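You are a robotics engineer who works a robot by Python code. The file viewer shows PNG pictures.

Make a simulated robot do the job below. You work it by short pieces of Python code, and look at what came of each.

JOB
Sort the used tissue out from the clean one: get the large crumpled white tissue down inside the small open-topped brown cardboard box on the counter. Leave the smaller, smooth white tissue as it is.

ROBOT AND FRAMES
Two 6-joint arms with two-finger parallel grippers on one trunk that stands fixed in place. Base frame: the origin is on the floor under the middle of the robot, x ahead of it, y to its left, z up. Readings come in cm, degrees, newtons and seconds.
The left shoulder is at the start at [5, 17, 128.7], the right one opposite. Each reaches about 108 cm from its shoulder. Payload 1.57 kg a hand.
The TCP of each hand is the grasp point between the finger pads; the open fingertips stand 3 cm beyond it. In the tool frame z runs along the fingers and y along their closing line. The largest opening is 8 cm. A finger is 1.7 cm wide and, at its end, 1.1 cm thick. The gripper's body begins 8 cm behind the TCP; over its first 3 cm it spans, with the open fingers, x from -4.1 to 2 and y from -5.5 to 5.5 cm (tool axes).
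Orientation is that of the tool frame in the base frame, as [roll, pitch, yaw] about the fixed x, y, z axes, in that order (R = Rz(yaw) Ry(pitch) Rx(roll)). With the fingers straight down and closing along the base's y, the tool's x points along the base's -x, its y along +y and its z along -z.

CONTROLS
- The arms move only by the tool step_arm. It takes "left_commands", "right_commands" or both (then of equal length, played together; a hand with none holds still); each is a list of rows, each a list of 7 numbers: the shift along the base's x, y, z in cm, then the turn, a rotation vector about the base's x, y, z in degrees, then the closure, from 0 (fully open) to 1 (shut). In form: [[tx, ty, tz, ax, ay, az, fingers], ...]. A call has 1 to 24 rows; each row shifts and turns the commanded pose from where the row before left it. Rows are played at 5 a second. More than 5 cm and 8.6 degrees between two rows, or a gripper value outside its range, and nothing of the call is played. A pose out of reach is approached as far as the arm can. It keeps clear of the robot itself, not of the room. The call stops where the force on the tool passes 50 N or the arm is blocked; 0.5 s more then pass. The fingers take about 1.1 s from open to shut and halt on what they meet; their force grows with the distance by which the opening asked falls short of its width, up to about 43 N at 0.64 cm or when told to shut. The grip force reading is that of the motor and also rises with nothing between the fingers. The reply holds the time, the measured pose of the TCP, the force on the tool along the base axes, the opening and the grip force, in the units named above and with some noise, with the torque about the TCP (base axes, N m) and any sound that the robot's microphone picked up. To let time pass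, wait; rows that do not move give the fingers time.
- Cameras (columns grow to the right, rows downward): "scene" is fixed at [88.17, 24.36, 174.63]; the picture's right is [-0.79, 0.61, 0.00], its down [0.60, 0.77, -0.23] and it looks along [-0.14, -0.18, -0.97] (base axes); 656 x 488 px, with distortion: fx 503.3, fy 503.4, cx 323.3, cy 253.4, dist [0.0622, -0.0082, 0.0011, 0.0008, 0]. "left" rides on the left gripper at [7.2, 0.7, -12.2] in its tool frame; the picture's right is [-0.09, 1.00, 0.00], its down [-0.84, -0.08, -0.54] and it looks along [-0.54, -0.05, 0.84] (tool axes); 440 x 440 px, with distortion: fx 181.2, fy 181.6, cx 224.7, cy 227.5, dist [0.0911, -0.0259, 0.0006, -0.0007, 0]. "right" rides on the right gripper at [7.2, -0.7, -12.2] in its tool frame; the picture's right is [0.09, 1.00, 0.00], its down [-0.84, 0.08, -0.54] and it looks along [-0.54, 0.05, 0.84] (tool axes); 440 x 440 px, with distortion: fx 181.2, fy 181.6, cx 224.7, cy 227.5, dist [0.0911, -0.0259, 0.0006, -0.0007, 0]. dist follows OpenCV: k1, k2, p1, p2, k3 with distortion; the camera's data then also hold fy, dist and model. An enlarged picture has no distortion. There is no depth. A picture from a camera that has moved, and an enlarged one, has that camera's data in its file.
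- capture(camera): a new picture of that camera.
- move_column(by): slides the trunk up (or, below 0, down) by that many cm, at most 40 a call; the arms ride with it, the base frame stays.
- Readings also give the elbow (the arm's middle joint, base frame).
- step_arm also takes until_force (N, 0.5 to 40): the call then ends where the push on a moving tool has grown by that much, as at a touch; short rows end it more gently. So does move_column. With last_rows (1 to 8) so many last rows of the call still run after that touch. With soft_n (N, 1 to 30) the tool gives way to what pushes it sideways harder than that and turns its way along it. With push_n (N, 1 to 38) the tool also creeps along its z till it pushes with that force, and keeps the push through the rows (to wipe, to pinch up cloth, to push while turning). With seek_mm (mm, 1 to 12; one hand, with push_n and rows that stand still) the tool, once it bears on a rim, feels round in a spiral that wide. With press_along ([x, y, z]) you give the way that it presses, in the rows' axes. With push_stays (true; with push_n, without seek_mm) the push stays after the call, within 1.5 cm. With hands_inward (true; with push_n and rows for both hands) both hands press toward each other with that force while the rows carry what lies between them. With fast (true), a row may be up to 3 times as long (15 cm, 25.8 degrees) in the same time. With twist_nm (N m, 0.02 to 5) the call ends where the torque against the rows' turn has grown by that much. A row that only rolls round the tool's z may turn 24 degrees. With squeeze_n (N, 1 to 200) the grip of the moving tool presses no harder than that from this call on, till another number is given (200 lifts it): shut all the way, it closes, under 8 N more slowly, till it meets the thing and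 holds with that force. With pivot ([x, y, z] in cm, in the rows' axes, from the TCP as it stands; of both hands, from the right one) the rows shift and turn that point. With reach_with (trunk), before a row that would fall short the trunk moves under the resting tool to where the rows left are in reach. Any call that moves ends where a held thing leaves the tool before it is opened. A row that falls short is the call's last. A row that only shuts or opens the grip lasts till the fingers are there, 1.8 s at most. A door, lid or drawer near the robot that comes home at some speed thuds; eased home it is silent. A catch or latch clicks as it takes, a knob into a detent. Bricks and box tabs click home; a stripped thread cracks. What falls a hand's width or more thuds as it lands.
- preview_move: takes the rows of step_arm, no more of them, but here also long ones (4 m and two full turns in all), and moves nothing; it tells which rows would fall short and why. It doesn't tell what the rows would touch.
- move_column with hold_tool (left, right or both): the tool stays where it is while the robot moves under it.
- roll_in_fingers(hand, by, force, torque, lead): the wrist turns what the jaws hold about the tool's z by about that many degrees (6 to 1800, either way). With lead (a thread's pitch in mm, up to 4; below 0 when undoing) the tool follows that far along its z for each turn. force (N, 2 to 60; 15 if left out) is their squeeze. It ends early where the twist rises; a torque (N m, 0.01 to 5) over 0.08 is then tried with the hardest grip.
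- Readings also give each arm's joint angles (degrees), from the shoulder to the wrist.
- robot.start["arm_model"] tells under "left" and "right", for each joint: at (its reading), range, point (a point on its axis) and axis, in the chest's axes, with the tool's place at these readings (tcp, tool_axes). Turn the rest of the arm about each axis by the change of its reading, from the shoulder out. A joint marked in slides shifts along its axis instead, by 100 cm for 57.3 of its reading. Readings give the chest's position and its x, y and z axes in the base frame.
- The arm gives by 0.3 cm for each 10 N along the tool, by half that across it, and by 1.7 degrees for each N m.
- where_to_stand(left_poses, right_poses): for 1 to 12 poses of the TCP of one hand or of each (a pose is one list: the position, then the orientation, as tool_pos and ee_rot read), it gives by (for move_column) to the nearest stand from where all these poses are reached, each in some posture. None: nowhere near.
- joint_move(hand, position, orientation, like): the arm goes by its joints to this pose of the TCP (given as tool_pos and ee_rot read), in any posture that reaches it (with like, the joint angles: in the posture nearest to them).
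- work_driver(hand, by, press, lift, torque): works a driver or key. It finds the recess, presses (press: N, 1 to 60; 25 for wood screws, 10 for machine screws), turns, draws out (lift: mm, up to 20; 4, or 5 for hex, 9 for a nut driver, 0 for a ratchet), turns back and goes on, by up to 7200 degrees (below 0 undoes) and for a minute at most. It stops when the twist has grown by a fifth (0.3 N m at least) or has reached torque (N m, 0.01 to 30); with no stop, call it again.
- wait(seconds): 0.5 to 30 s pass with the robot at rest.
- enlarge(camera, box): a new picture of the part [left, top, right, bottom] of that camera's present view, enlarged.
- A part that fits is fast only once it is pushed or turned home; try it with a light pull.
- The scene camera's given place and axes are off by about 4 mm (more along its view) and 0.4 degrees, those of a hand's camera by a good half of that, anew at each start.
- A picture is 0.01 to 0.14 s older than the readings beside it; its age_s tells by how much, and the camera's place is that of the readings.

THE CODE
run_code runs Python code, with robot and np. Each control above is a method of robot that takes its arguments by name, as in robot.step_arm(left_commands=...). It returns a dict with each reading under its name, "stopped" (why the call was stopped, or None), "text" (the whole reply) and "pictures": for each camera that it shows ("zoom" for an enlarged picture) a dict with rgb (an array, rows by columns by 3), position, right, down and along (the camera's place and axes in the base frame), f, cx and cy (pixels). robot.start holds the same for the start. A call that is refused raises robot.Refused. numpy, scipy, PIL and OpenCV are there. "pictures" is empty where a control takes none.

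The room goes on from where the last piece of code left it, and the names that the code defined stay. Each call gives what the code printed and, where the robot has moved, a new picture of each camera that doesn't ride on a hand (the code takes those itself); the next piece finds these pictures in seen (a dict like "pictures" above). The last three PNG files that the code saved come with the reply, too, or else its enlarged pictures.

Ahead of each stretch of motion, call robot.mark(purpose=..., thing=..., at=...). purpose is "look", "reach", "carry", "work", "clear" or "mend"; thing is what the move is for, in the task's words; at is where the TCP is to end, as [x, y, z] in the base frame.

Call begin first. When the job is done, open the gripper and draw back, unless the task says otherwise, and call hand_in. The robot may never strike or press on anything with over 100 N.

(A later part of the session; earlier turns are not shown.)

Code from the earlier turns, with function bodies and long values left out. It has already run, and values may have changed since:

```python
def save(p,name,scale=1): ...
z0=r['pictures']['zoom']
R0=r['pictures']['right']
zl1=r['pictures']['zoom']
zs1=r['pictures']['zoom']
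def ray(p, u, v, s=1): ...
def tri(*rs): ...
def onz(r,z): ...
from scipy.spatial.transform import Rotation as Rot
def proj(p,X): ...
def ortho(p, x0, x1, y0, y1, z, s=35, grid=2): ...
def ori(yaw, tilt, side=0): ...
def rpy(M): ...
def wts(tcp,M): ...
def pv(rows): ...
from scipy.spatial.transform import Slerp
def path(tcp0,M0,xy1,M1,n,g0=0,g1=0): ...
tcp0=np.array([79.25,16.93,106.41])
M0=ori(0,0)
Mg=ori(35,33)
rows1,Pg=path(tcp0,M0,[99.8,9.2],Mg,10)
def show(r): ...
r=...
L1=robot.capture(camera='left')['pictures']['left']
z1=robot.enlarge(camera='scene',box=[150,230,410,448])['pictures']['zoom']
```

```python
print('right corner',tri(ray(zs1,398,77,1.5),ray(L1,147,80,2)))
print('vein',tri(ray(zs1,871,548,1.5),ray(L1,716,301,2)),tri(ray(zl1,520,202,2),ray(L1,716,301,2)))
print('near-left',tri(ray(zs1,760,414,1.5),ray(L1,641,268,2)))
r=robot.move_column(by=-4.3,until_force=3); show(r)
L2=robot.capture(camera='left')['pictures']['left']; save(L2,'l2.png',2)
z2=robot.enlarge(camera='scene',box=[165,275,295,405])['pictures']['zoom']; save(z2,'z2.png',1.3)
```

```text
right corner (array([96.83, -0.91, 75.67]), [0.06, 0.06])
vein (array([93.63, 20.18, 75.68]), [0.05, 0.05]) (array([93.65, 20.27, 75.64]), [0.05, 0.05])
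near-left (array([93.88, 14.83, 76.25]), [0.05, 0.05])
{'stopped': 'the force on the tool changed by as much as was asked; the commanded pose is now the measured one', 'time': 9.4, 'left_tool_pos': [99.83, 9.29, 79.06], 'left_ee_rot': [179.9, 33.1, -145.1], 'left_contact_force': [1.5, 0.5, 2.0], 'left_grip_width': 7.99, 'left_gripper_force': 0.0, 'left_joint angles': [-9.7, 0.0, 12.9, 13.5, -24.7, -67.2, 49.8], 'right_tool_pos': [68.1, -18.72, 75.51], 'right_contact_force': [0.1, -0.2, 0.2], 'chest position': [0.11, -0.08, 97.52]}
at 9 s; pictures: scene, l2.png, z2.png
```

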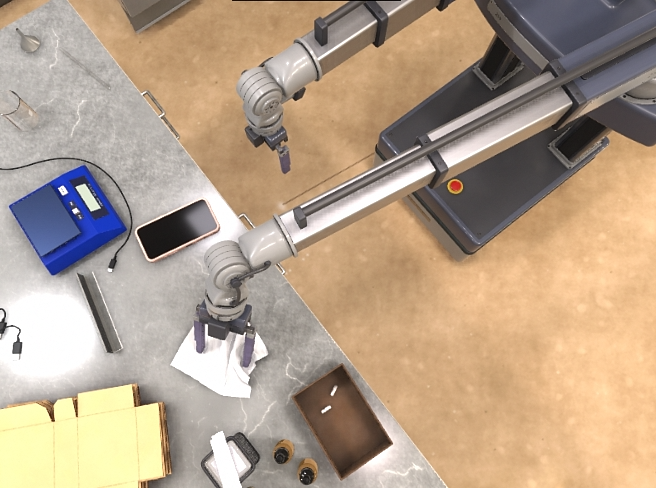

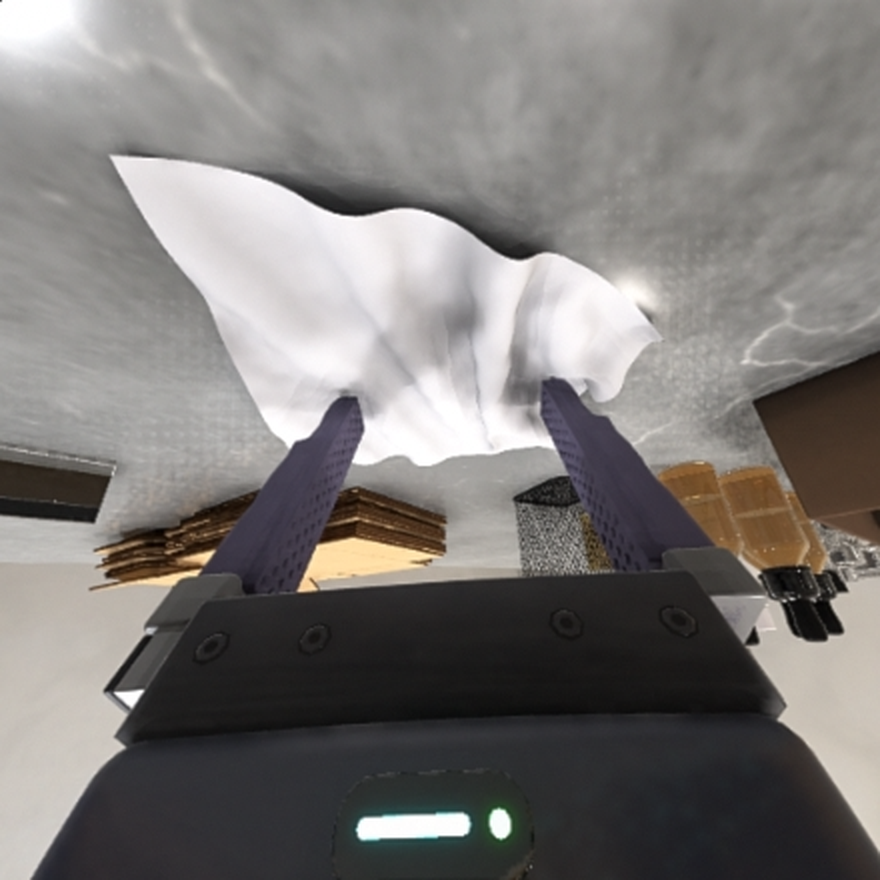

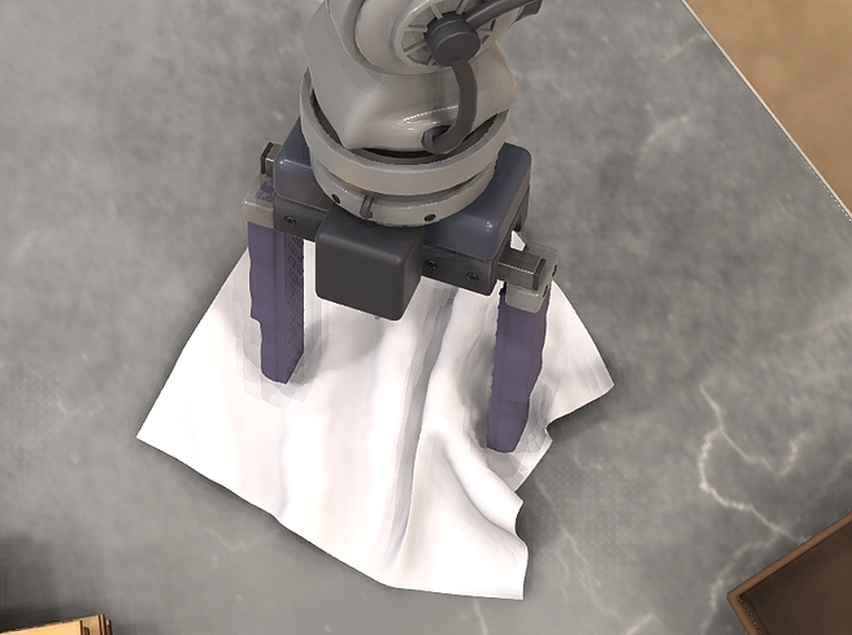

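```python
robot.mark(purpose='reach',thing='large crumpled white tissue',at=[99.8,9.3,79.0])
rows=[[0,0,0,0,0,0,g] for g in (0.15,0.3,0.45,0.6,0.75,0.9,1,1)]
r=robot.step_arm(left_commands=rows); show(r)
L3=robot.capture(camera='left')['pictures']['left']; save(L3,'l3.png',2)
z3=robot.enlarge(camera='scene',box=[165,275,295,405])['pictures']['zoom']; save(z3,'z3.png',1.3)
```

```text
{'stopped': None, 'time': 13.0, 'left_tool_pos': [99.87, 9.28, 79.06], 'left_ee_rot': [179.7, 33.1, -145.2], 'left_contact_force': [0.5, -0.8, 4.1], 'left_grip_width': 0.21, 'left_gripper_force': 26.2, 'left_joint angles': [-9.7, 0.0, 12.9, 13.6, -24.8, -67.3, 49.7], 'right_tool_pos': [68.08, -18.71, 75.51], 'right_contact_force': [-0.3, 0.3, 0.2], 'chest position': [0.11, -0.08, 97.53]}
at 13 s; pictures: scene, l3.png, z3.png
```

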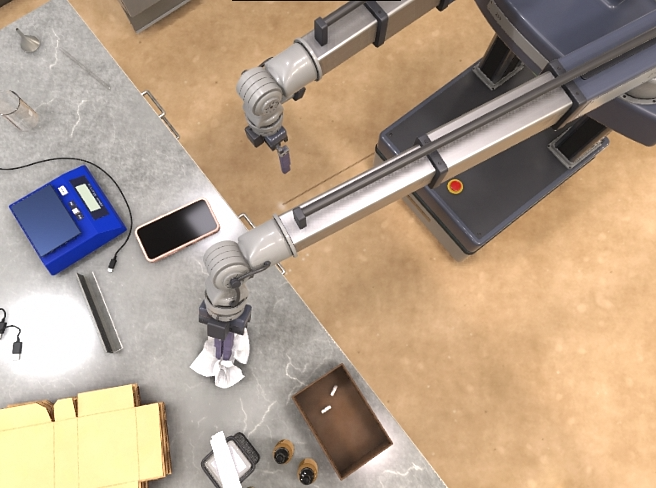

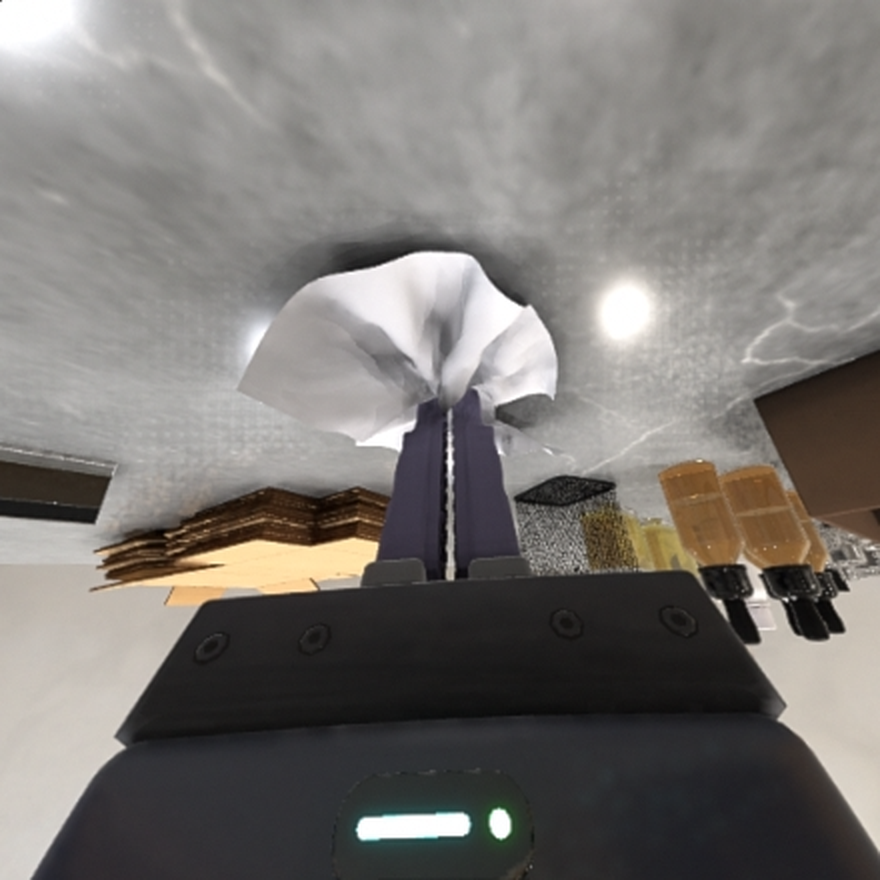

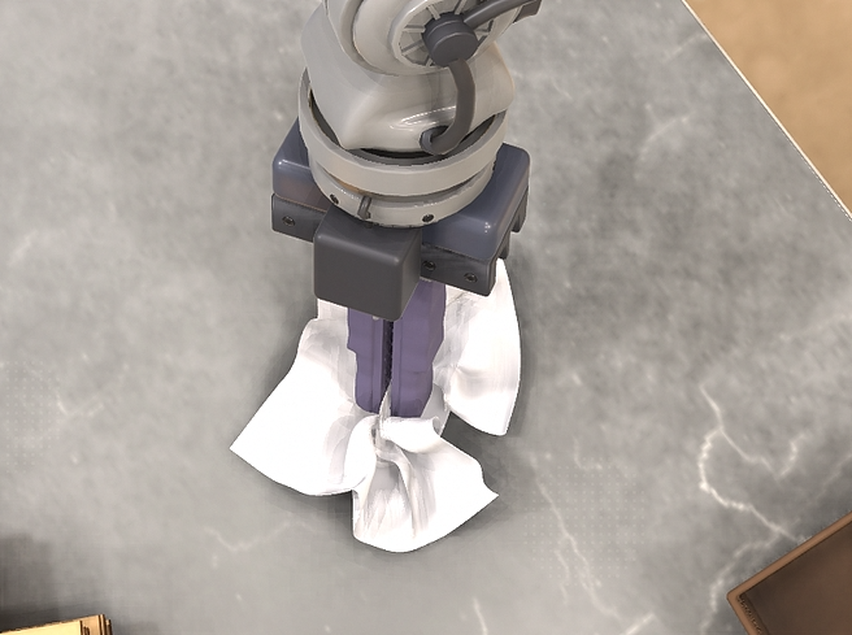

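```python
robot.mark(purpose='carry',thing='large crumpled white tissue',at=[90.3,32.4,80.5])
r=robot.move_column(by=18); show(r)
L4=robot.capture(camera='left')['pictures']['left']; save(L4,'l4.png',2)
z4=robot.enlarge(camera='scene',box=[130,290,290,450])['pictures']['zoom']; save(z4,'z4.png',1.3)
R4=robot.enlarge(camera='right',box=[240,200,400,360])['pictures']['zoom']; save(R4,'r4.png',2)
```

```text
{'stopped': None, 'time': 15.7, 'left_tool_pos': [99.82, 9.41, 97.15], 'left_ee_rot': [179.8, 33.0, -145.2], 'left_contact_force': [-0.3, 0.1, 0.2], 'left_grip_width': 0.21, 'left_gripper_force': 25.4, 'left_joint angles': [-9.7, 0.0, 12.9, 13.5, -24.7, -67.3, 49.6], 'right_tool_pos': [68.11, -18.8, 93.5], 'right_contact_force': [-0.1, 0.0, 0.1], 'chest position': [0.11, -0.15, 115.65]}
at 16 s; pictures: scene, l4.png, z4.png, r4.png
```

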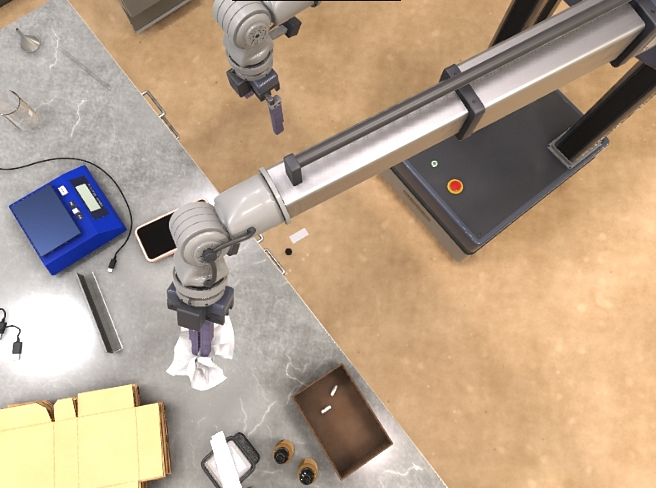

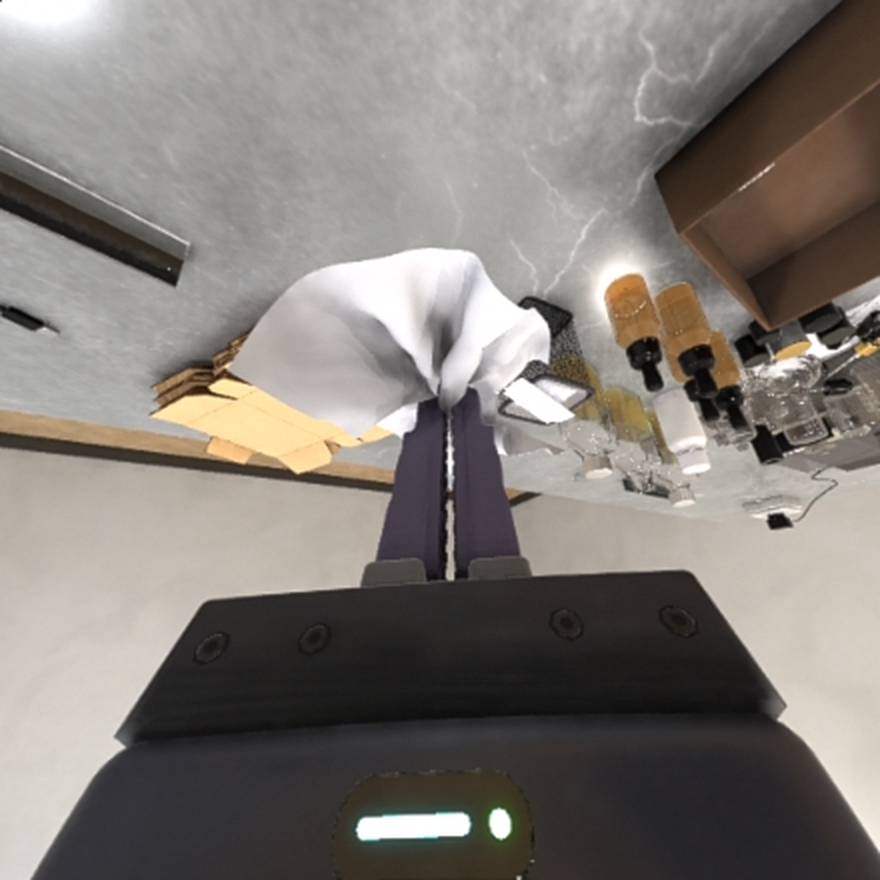

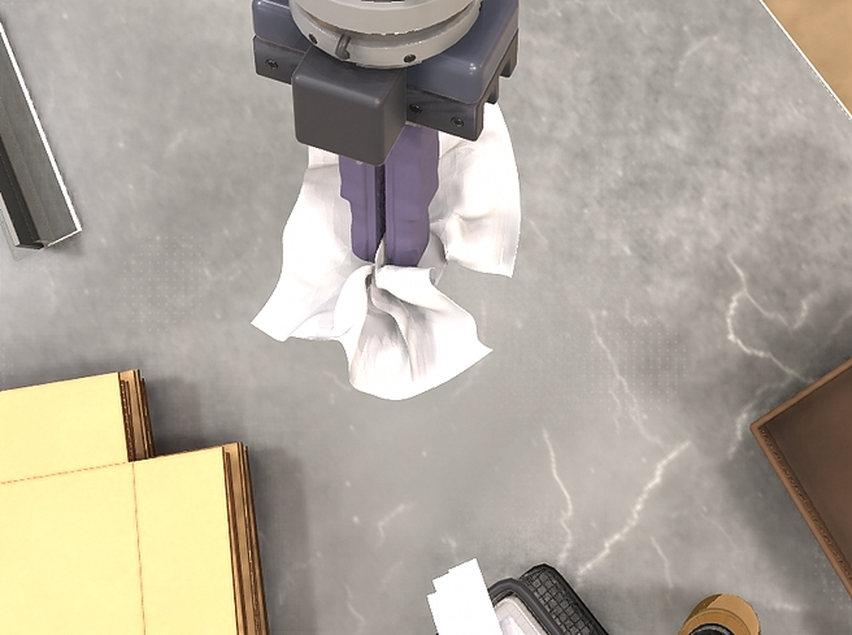

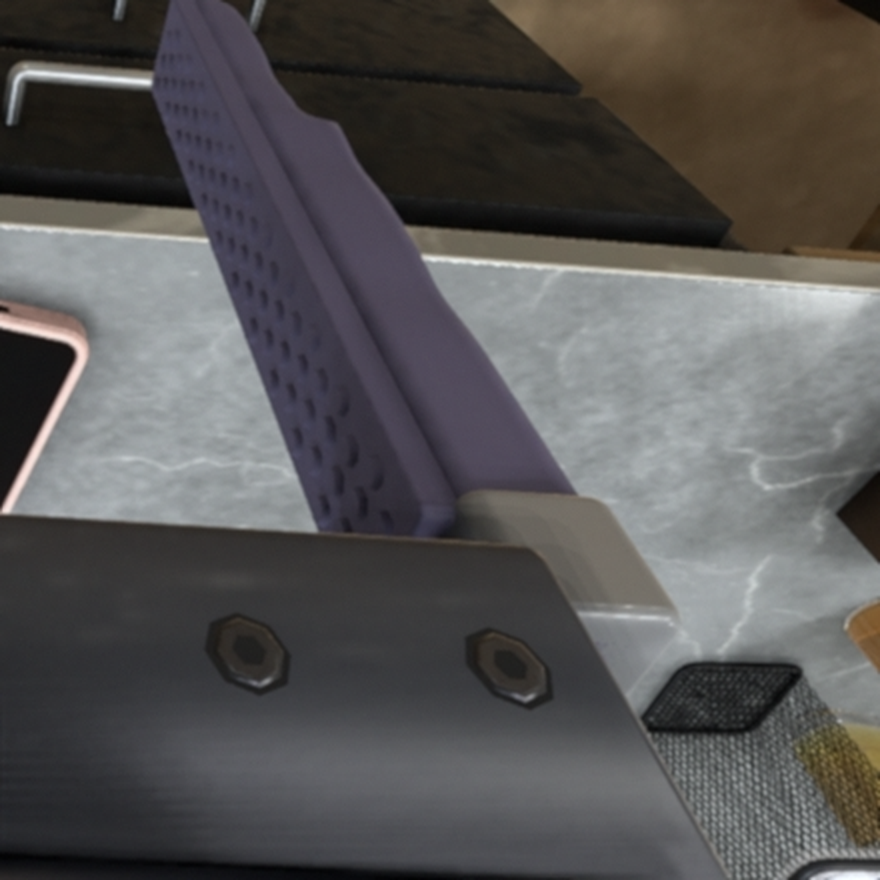

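```python
zl5=robot.enlarge(camera='left',box=[105,95,295,285])['pictures']['zoom']; save(zl5,'zl5.png',2)
tcp=np.array(r['left_tool_pos']); 
def loc(X,yaw=35):
    d=np.array(X)-tcp; c,s=np.cos(np.radians(yaw)),np.sin(np.radians(yaw))
    return np.array([c*d[0]+s*d[1],-s*d[0]+c*d[1],d[2]]).round(1)
a=tri(ray(z4,492,350,1.3),ray(L4,560,452,2));print('left far corner',a,loc(a[0]))
a=tri(ray(z4,514,277,1.3),ray(L4,548,362,2));print('left near corner',a,loc(a[0]))
a=tri(ray(z4,251,323,1.3),ray(L4,365,435,2));print('right far corner',a,loc(a[0]))
for zz in (92.5,94,95.5):
    print(zz,'scene',[tuple(loc(onz(ray(z4,u,v,1.3),zz))[:2]) for u,v in [(251,323),(280,342),(352,385),(398,400),(492,350),(514,277),(520,200),(497,105),(308,148)]])
    print(zz,'hand',[tuple(loc(onz(ray(L4,u,v,2),zz))[:2]) for u,v in [(226,368),(300,280),(360,260),(430,248),(472,255),(510,305),(535,310),(550,340),(548,362)]])
```

```text
left far corner (array([99.98, 15.79, 96.02]), [0.02, 0.02]) [ 3.8  5.1 -1.1]
left near corner (array([98.08, 13.72, 92.74]), [0.07, 0.07]) [ 1.   4.5 -4.4]
right far corner (array([107.42,   8.57,  93.05]), [0.26, 0.26]) [ 5.7 -5.  -4.1]
92.5 scene [(np.float64(5.8), np.float64(-4.9)), (np.float64(6.2), np.float64(-3.6)), (np.float64(6.9), np.float64(-0.3)), (np.float64(6.9), np.float64(1.6)), (np.float64(4.0), np.float64(4.5)), (np.float64(1.1), np.float64(4.4)), (np.float64(-1.8), np.float64(3.6)), (np.float64(-5.2), np.float64(1.5)), (np.float64(-1.3), np.float64(-5.2))]
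92.5 hand [(np.float64(-0.2), np.float64(-9.6)), (np.float64(-4.2), np.float64(-4.5)), (np.float64(-4.8), np.float64(-2.3)), (np.float64(-4.9), np.float64(-0.1)), (np.float64(-4.5), np.float64(1.3)), (np.float64(-2.3), np.float64(2.6)), (np.float64(-1.9), np.float64(3.6)), (np.float64(-0.2), np.float64(4.5)), (np.float64(1.3), np.float64(4.7))]
94 scene [(np.float64(5.7), np.float64(-4.5)), (np.float64(6.0), np.float64(-3.2)), (np.float64(6.7), np.float64(0.1)), (np.float64(6.7), np.float64(2.0)), (np.float64(3.9), np.float64(4.8)), (np.float64(1.0), np.float64(4.7)), (np.float64(-1.8), np.float64(3.9)), (np.float64(-5.1), np.float64(1.8)), (np.float64(-1.3), np.float64(-4.8))]
94 hand [(np.float64(-2.0), np.float64(-8.2)), (np.float64(-5.4), np.float64(-3.8)), (np.float64(-5.9), np.float64(-1.9)), (np.float64(-6.0), np.float64(0.0)), (np.float64(-5.7), np.float64(1.2)), (np.float64(-3.8), np.float64(2.4)), (np.float64(-3.5), np.float64(3.2)), (np.float64(-1.9), np.float64(4.0)), (np.float64(-0.7), np.float64(4.1))]
95.5 scene [(np.float64(5.6), np.float64(-4.1)), (np.float64(5.9), np.float64(-2.8)), (np.float64(6.6), np.float64(0.4)), (np.float64(6.6), np.float64(2.3)), (np.float64(3.8), np.float64(5.1)), (np.float64(1.0), np.float64(5.0)), (np.float64(-1.8), np.float64(4.2)), (np.float64(-5.0), np.float64(2.1)), (np.float64(-1.3), np.float64(-4.4))]
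95.5 hand [(np.float64(-3.8), np.float64(-6.8)), (np.float64(-6.6), np.float64(-3.1)), (np.float64(-7.0), np.float64(-1.5)), (np.float64(-7.1), np.float64(0.1)), (np.float64(-6.9), np.float64(1.1)), (np.float64(-5.3), np.float64(2.1)), (np.float64(-5.0), np.float64(2.8)), (np.float64(-3.7), np.float64(3.4)), (np.float64(-2.6), np.float64(3.5))]
at 16 s; pictures: zl5.png
```

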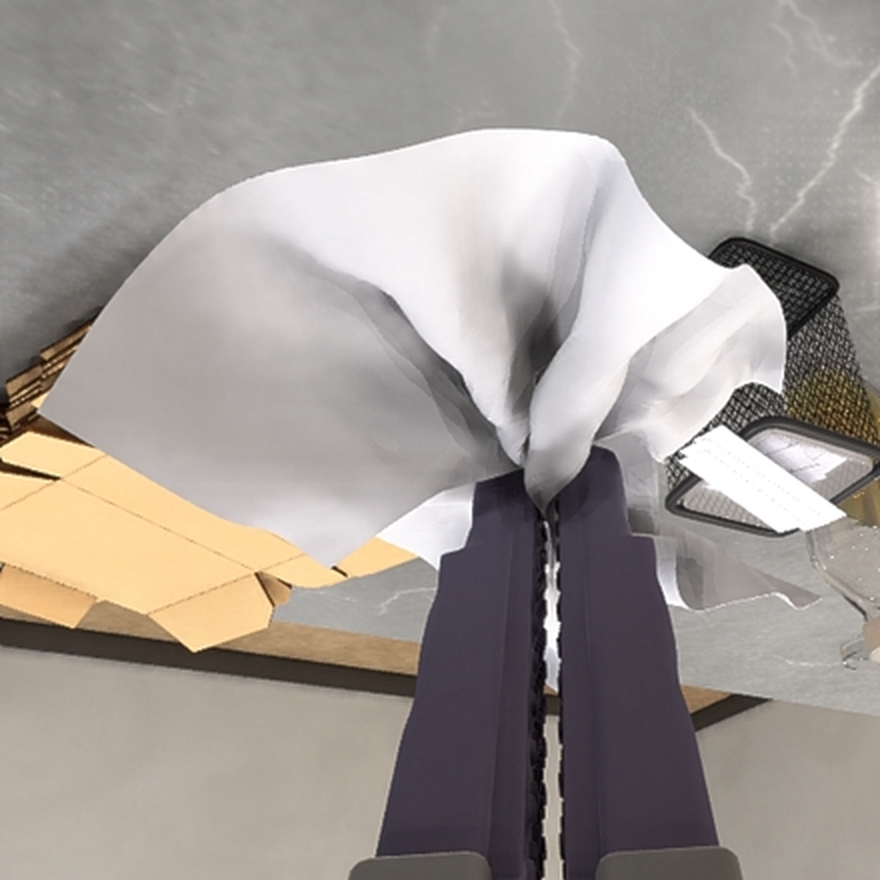

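```python
print('sticks',onz(ray(z0,450,273),76.3),onz(ray(z0,431,315),76.3))
Mb=ori(84.7,30)
rows2,Pb=path(tcp,Mg,[90.35,32.5],Mb,13,1,1)
print(Pb); t=pv(rows2); print(t)
if t.startswith('every'):
    robot.mark(purpose='carry',thing='large crumpled white tissue',at=[90.35,32.5,80.0])
    r=robot.step_arm(left_commands=rows2); show(r)
    L5=robot.capture(camera='left')['pictures']['left']; save(L5,'l5.png',2)
    z5=robot.enlarge(camera='scene',box=[250,340,430,488])['pictures']['zoom']; save(z5,'z5.png',1.3)
```

```text
sticks [88.41 27.99 76.3 ] [91.7  29.65 76.3 ]
[90.35       32.5        96.54819361]
every row is in reach
{'stopped': None, 'time': 19.1, 'left_tool_pos': [90.37, 32.35, 96.39], 'left_ee_rot': [-179.9, 30.0, -95.6], 'left_contact_force': [-0.4, -0.1, 0.5], 'left_grip_width': 0.2, 'left_gripper_force': 43.3, 'left_joint angles': [3.0, 0.0, 12.4, 13.0, -29.7, -85.7, 82.7], 'right_tool_pos': [68.12, -18.85, 93.51], 'right_contact_force': [0.3, -0.8, 0.0], 'chest position': [0.11, -0.12, 115.66]}
at 19 s; pictures: scene, l5.png, z5.png
```

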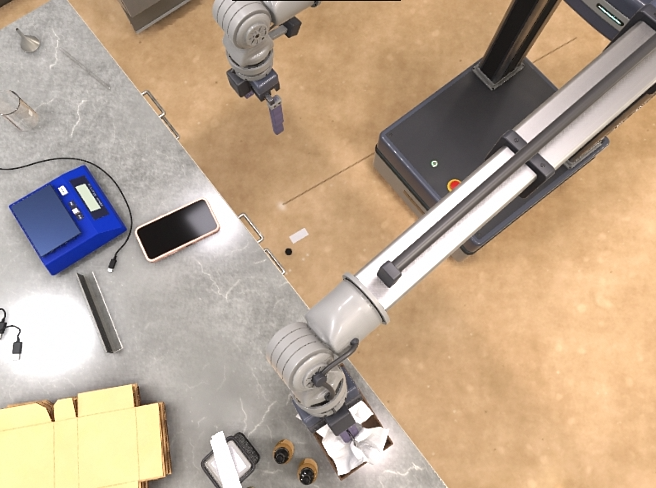

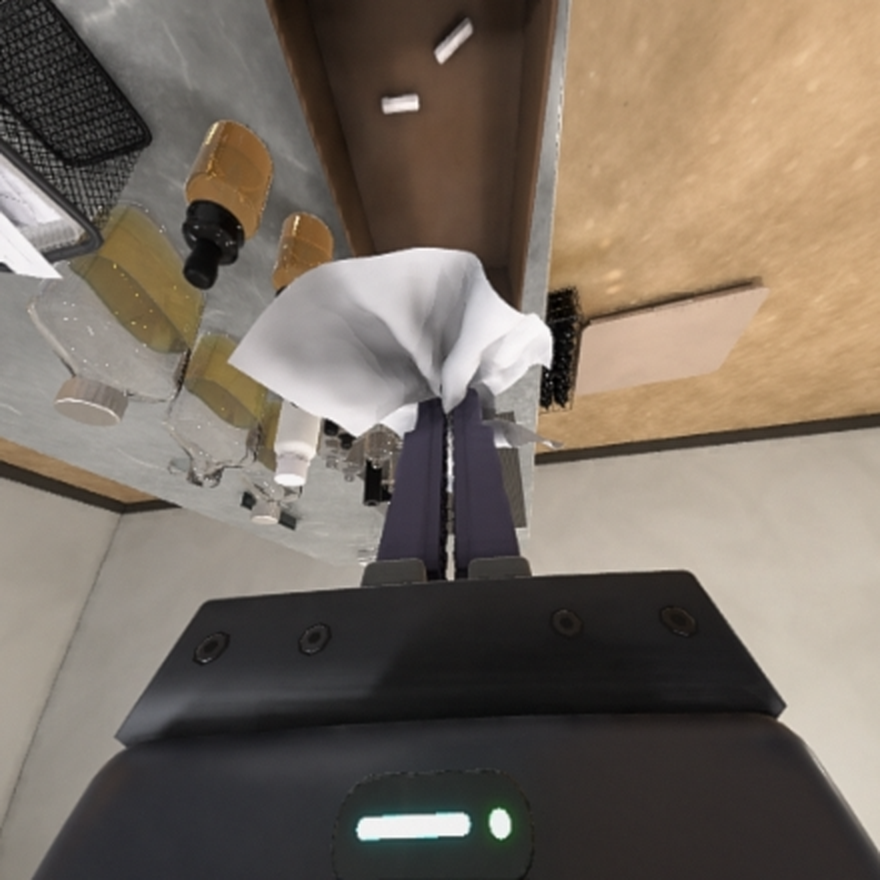

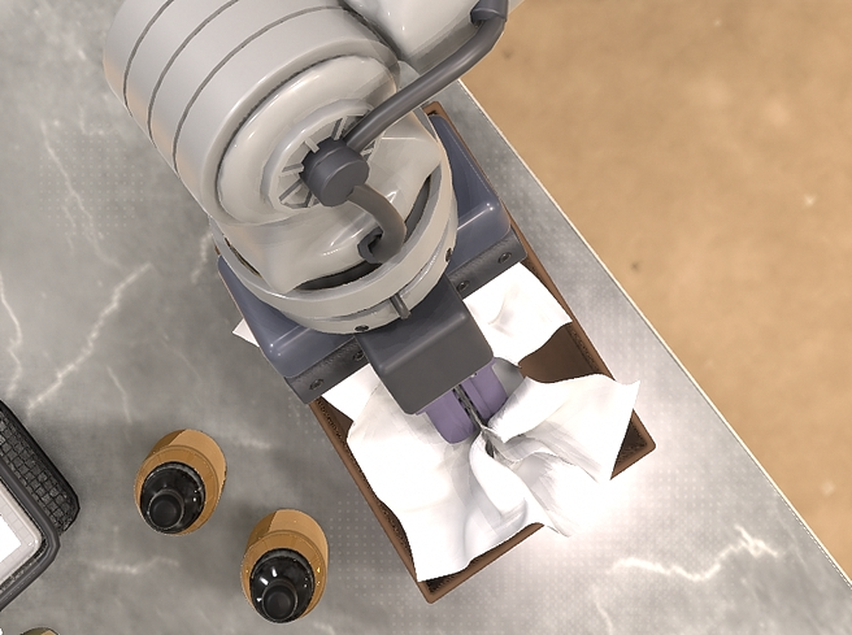

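```python
C=np.array([90.36,32.45,82.0])
def bl(X):
    d=np.array(X)-C; c,s=np.cos(np.radians(84.7)),np.sin(np.radians(84.7))
    return np.array([c*d[0]+s*d[1],-s*d[0]+c*d[1],d[2]]).round(1)
for n,a,b in [('near right',(232,332),(228,362)),('far left',(640,381),(564,446)),('near left',(571,320),(550,367)),('far right',(417,581),(385,432))]:
    t=tri(ray(z5,*a,1.3),ray(L5,*b,2)); print(n,t,bl(t[0]))
print('far edge',[bl(onz(ray(z5,u,v,1.3),94)) for u,v in [(570,535),(610,485),(540,525),(346,440),(322,398)]])
print('tcp',bl(r['left_tool_pos']))
```

```text
near right (array([95.17, 26.55, 96.48]), [0.04, 0.04]) [-5.4 -5.3 14.5]
far left (array([85.3 , 36.53, 95.  ]), [0.11, 0.11]) [ 3.6  5.4 13. ]
near left (array([85.76, 33.82, 92.28]), [0.05, 0.05]) [ 0.9  4.7 10.3]
far right (array([95.19, 37.34, 92.25]), [0.26, 0.26]) [ 5.3 -4.4 10.2]
far edge [array([ 6.6,  0.7, 12. ]), array([ 6. ,  2.8, 12. ]), array([ 5.7,  0. , 12. ]), array([-0.2, -4.1, 12. ]), array([-1.8, -4. , 12. ])]
tcp [-0.1 -0.  14.4]
at 19 s; pictures: none, as the robot has not moved
```

```python
r=robot.move_column(by=-(r['left_tool_pos'][2]-80.0)); show(r)
L6=robot.capture(camera='left')['pictures']['left']; save(L6,'l6.png',2)
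z6=robot.enlarge(camera='scene',box=[250,340,430,488])['pictures']['zoom']; save(z6,'z6.png',1.3)
```

```text
{'stopped': None, 'time': 21.6, 'left_tool_pos': [90.42, 32.37, 80.13], 'left_ee_rot': [-180.0, 30.0, -95.5], 'left_contact_force': [0.3, 0.2, 0.2], 'left_grip_width': 0.2, 'left_gripper_force': 42.9, 'left_joint angles': [3.0, 0.0, 12.4, 13.0, -29.8, -85.7, 82.7], 'right_tool_pos': [68.25, -18.79, 77.18], 'right_contact_force': [0.8, -0.7, -0.6], 'chest position': [0.05, 0.05, 99.22]}
at 22 s; pictures: scene, l6.png, z6.png
```

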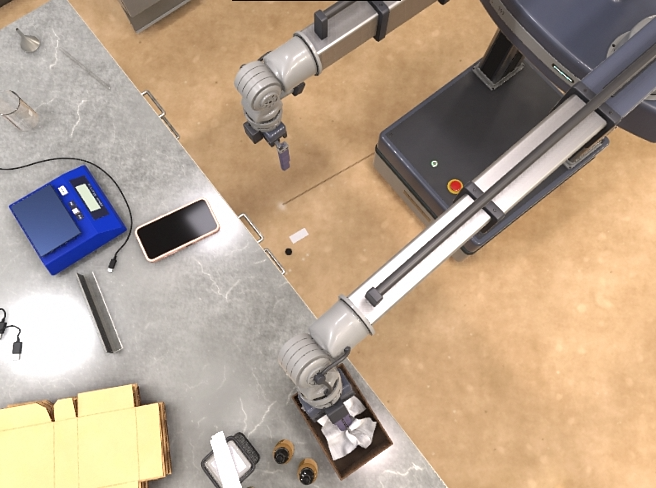

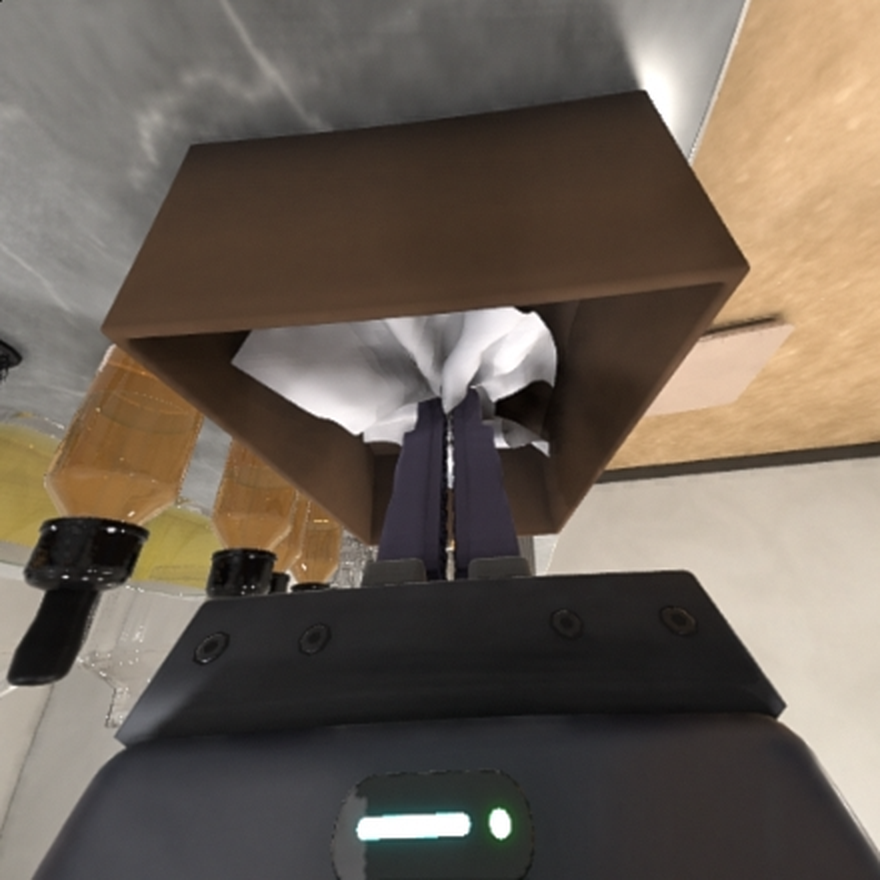

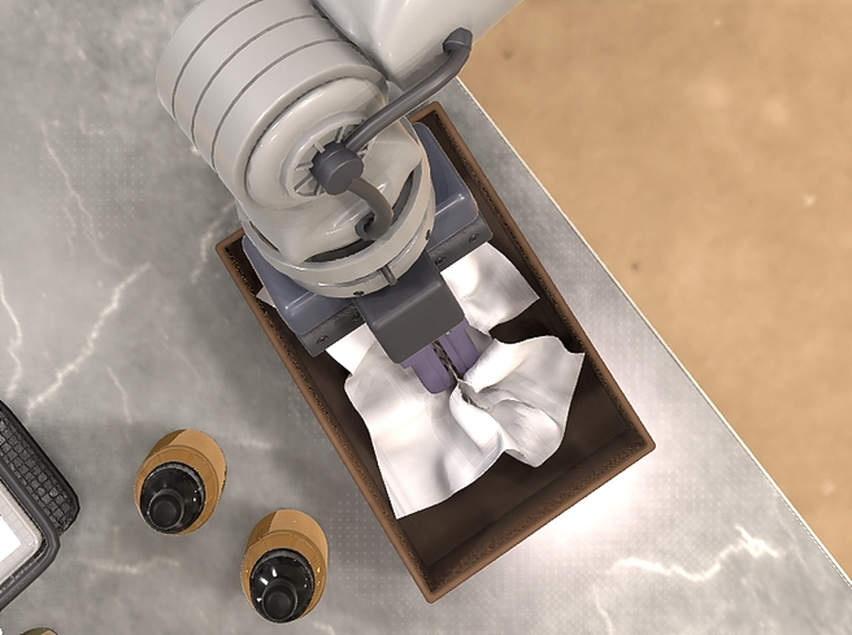

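```python
robot.mark(purpose='clear',thing='large crumpled white tissue',at=[90.4,32.4,96.0])
r=robot.step_arm(left_commands=[[0,0,0,0,0,0,g] for g in (0.85,0.7,0.58,0.58)]); show(r)
L7=robot.capture(camera='left')['pictures']['left']; save(L7,'l7.png',2)
z7=robot.enlarge(camera='scene',box=[250,340,430,488])['pictures']['zoom']; save(z7,'z7.png',1.3)
```

```text
{'stopped': None, 'time': 23.2, 'left_tool_pos': [90.43, 32.4, 80.13], 'left_ee_rot': [179.8, 30.0, -95.5], 'left_contact_force': [-0.3, 0.5, 0.5], 'left_grip_width': 3.31, 'left_gripper_force': 0.0, 'left_joint angles': [3.0, 0.0, 12.4, 13.0, -29.9, -86.0, 82.8], 'right_tool_pos': [68.25, -18.8, 77.17], 'right_contact_force': [0.2, -0.2, 0.0], 'chest position': [0.05, 0.05, 99.21]}
at 23 s; pictures: scene, l7.png, z7.png
```

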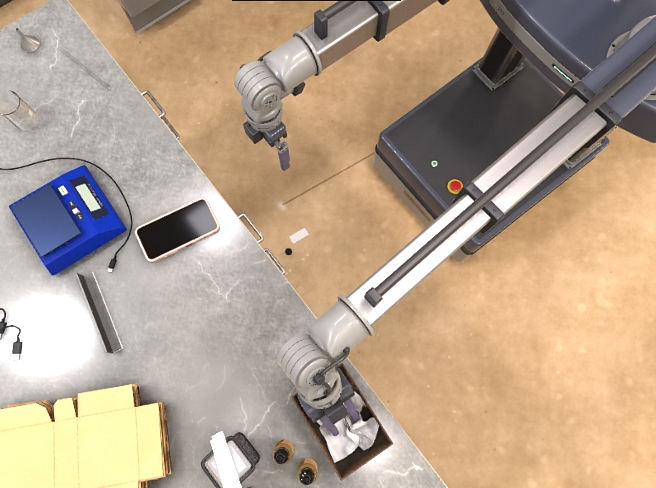

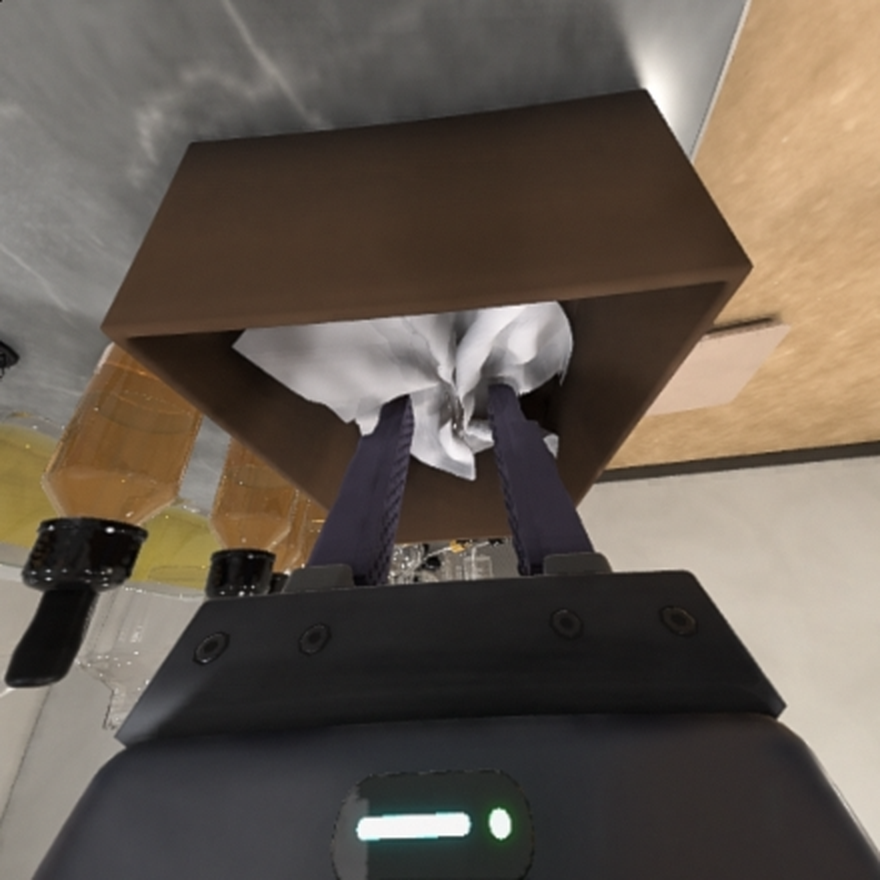

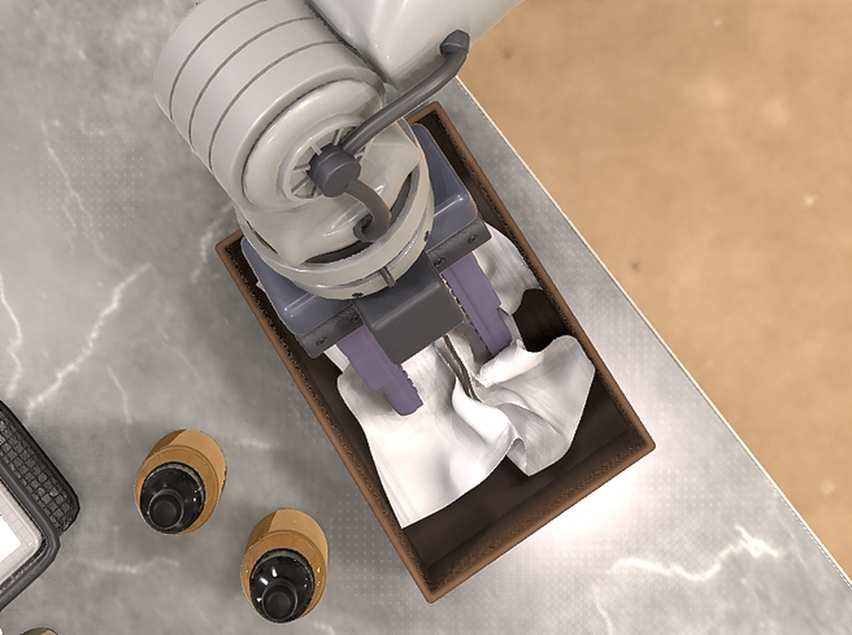

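```python
r=robot.move_column(by=15); show(r)
L8=robot.capture(camera='left')['pictures']['left']; save(L8,'l8.png',2)
z8=robot.enlarge(camera='scene',box=[250,340,430,488])['pictures']['zoom']; save(z8,'z8.png',1.3)
```

```text
{'stopped': None, 'time': 25.3, 'left_tool_pos': [90.5, 32.17, 95.2], 'left_ee_rot': [179.8, 30.0, -95.4], 'left_contact_force': [0.1, -0.3, 0.0], 'left_grip_width': 3.31, 'left_gripper_force': 0.1, 'left_joint angles': [2.9, 0.0, 12.5, 13.1, -29.7, -86.0, 82.8], 'right_tool_pos': [68.12, -18.88, 92.25], 'right_contact_force': [-0.4, -0.1, 0.6], 'chest position': [0.15, 0.06, 114.14]}
at 25 s; pictures: scene, l8.png, z8.png
```

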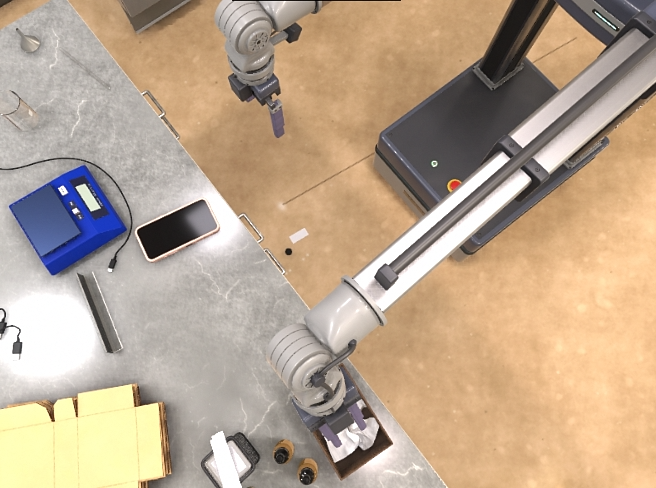

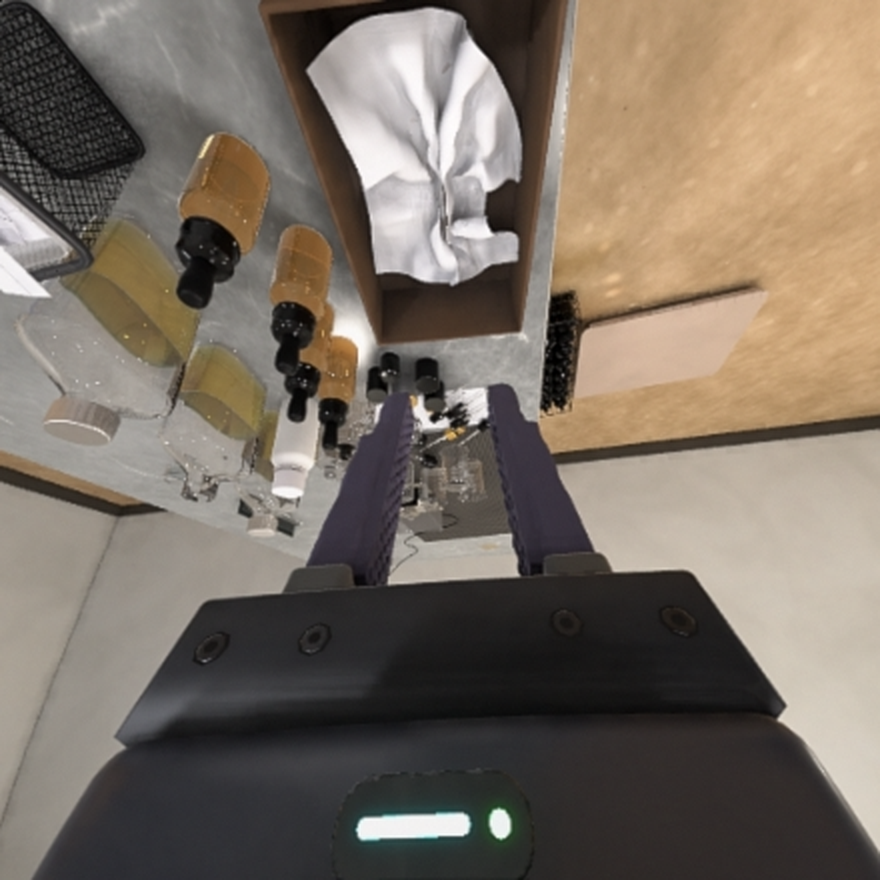

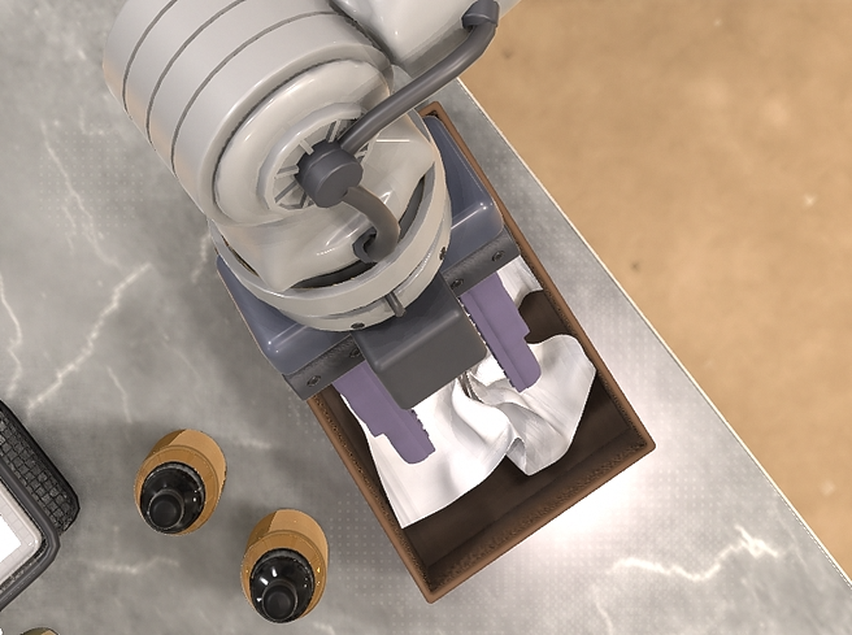

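```python
rows3,Pe=path(np.array(r['left_tool_pos']),Mb,[77,18],ori(45,0),10,0.58,0)
t=pv(rows3); print(Pe,t)
if t.startswith('every'):
    robot.mark(purpose='clear',thing='large crumpled white tissue',at=[float(a) for a in Pe.round(1)])
    r=robot.step_arm(left_commands=rows3); show(r)
    L9=robot.capture(camera='left')['pictures']['left']; save(L9,'l9.png',2)
    z9=robot.enlarge(camera='scene',box=[250,340,430,488])['pictures']['zoom']; save(z9,'z9.png',1.3)
```

```text
[77.         18.         92.25255888] every row is in reach
{'stopped': None, 'time': 28.2, 'left_tool_pos': [77.05, 18.16, 92.04], 'left_ee_rot': [180.0, 0.2, -134.9], 'left_contact_force': [-0.4, 0.4, -0.2], 'left_grip_width': 8.01, 'left_gripper_force': 0.1, 'left_joint angles': [0.9, 0.0, 8.8, 9.4, -0.2, -89.8, 44.3], 'right_tool_pos': [68.21, -18.75, 92.17], 'right_contact_force': [0.5, -0.4, 0.4], 'chest position': [0.09, -0.01, 114.16]}
at 28 s; pictures: scene, l9.png, z9.png
```

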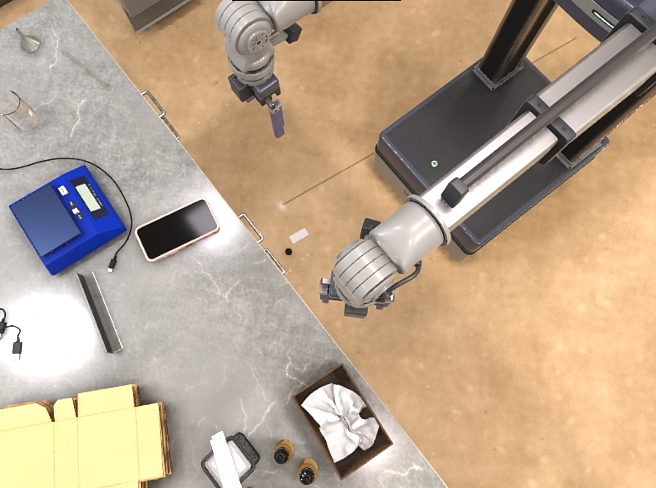

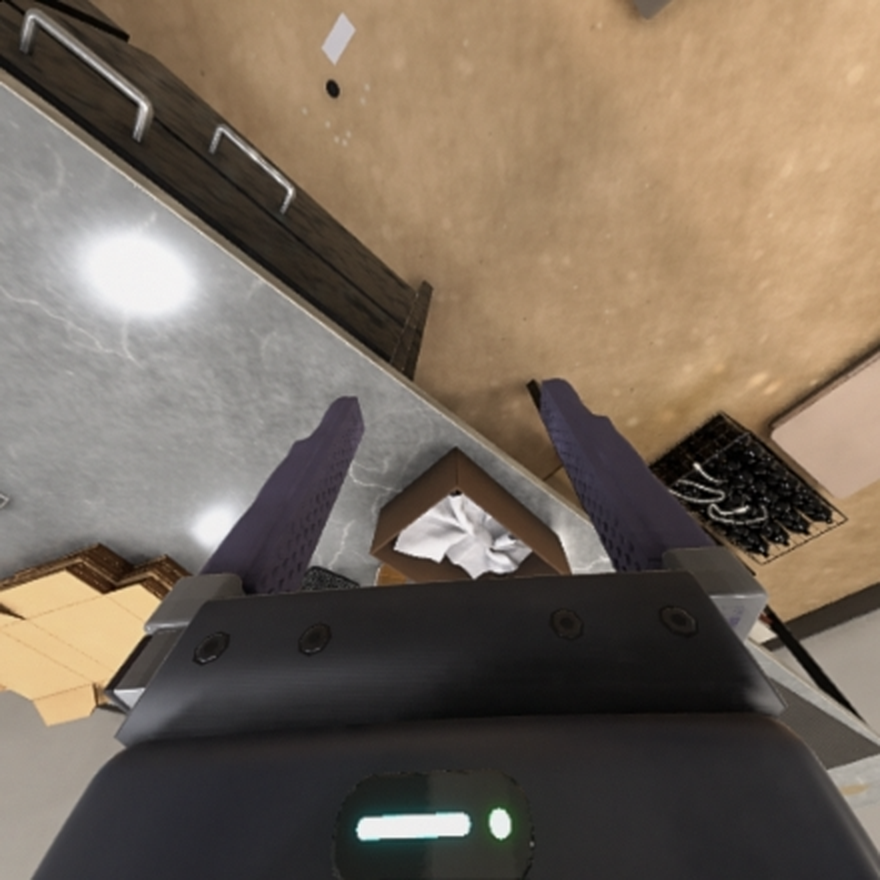

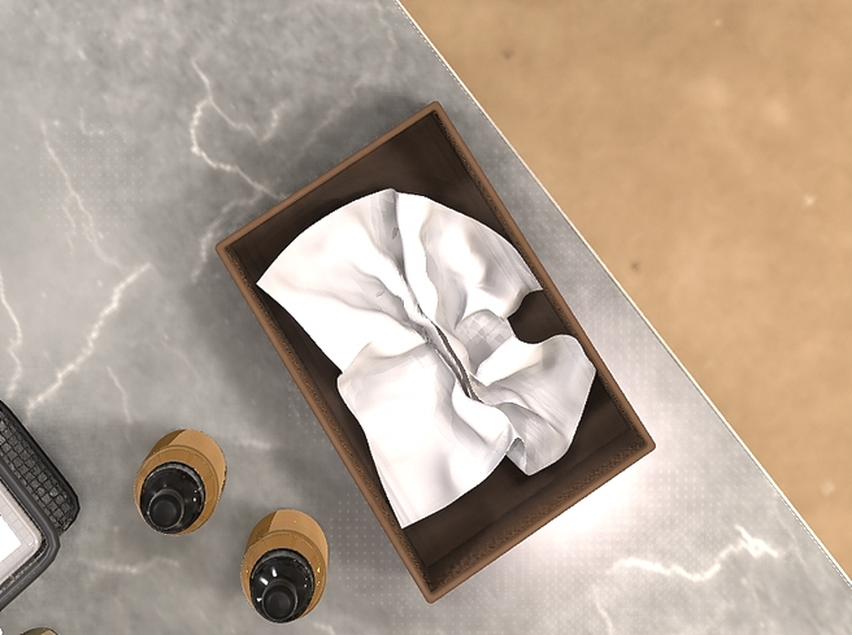

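```python
print('near right corner',tri(ray(z9,257,285,1.3),ray(L8,306,70,2),ray(L9,393,549,2)))
print('far left corner',tri(ray(z9,595,372,1.3),ray(L8,518,260,2)))
print('near ridge',tri(ray(z9,392,188,1.3),ray(L8,450,10,2)))
print('box corners',[onz(ray(z9,u,v,1.3),82) for u,v in [(437,100),(655,447),(431,603),(215,247)]])
za=robot.enlarge(camera='left',box=[175,215,295,305])['pictures']['zoom']; save(za,'za.png',2)
```

```text
near right corner (array([94.69, 26.09, 80.18]), [0.12, 0.08, 0.08])
far left corner (array([85.75, 37.65, 78.08]), [0.06, 0.06])
near ridge (array([88.19, 26.69, 75.39]), [0.3, 0.3])
box corners [array([84.29, 24.91, 82.  ]), array([85.82, 40.78, 82.  ]), array([96.41, 39.83, 82.  ]), array([94.99, 23.95, 82.  ])]
at 28 s; pictures: za.png
```

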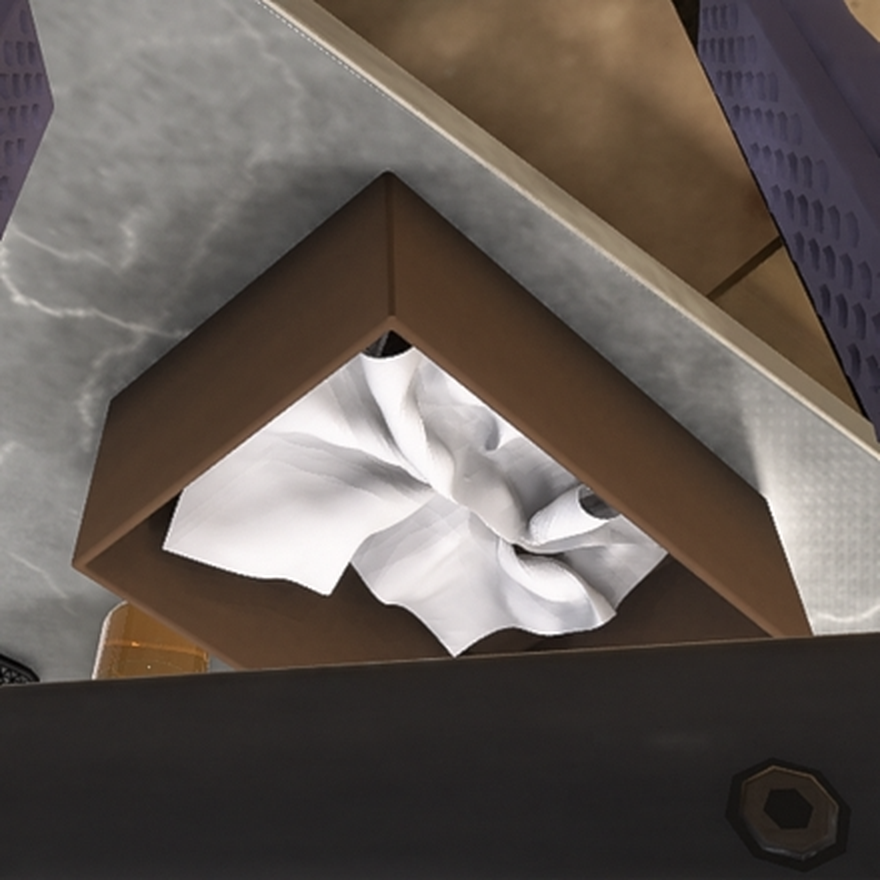

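Request:
hand_in()

```text
Handed in.
```

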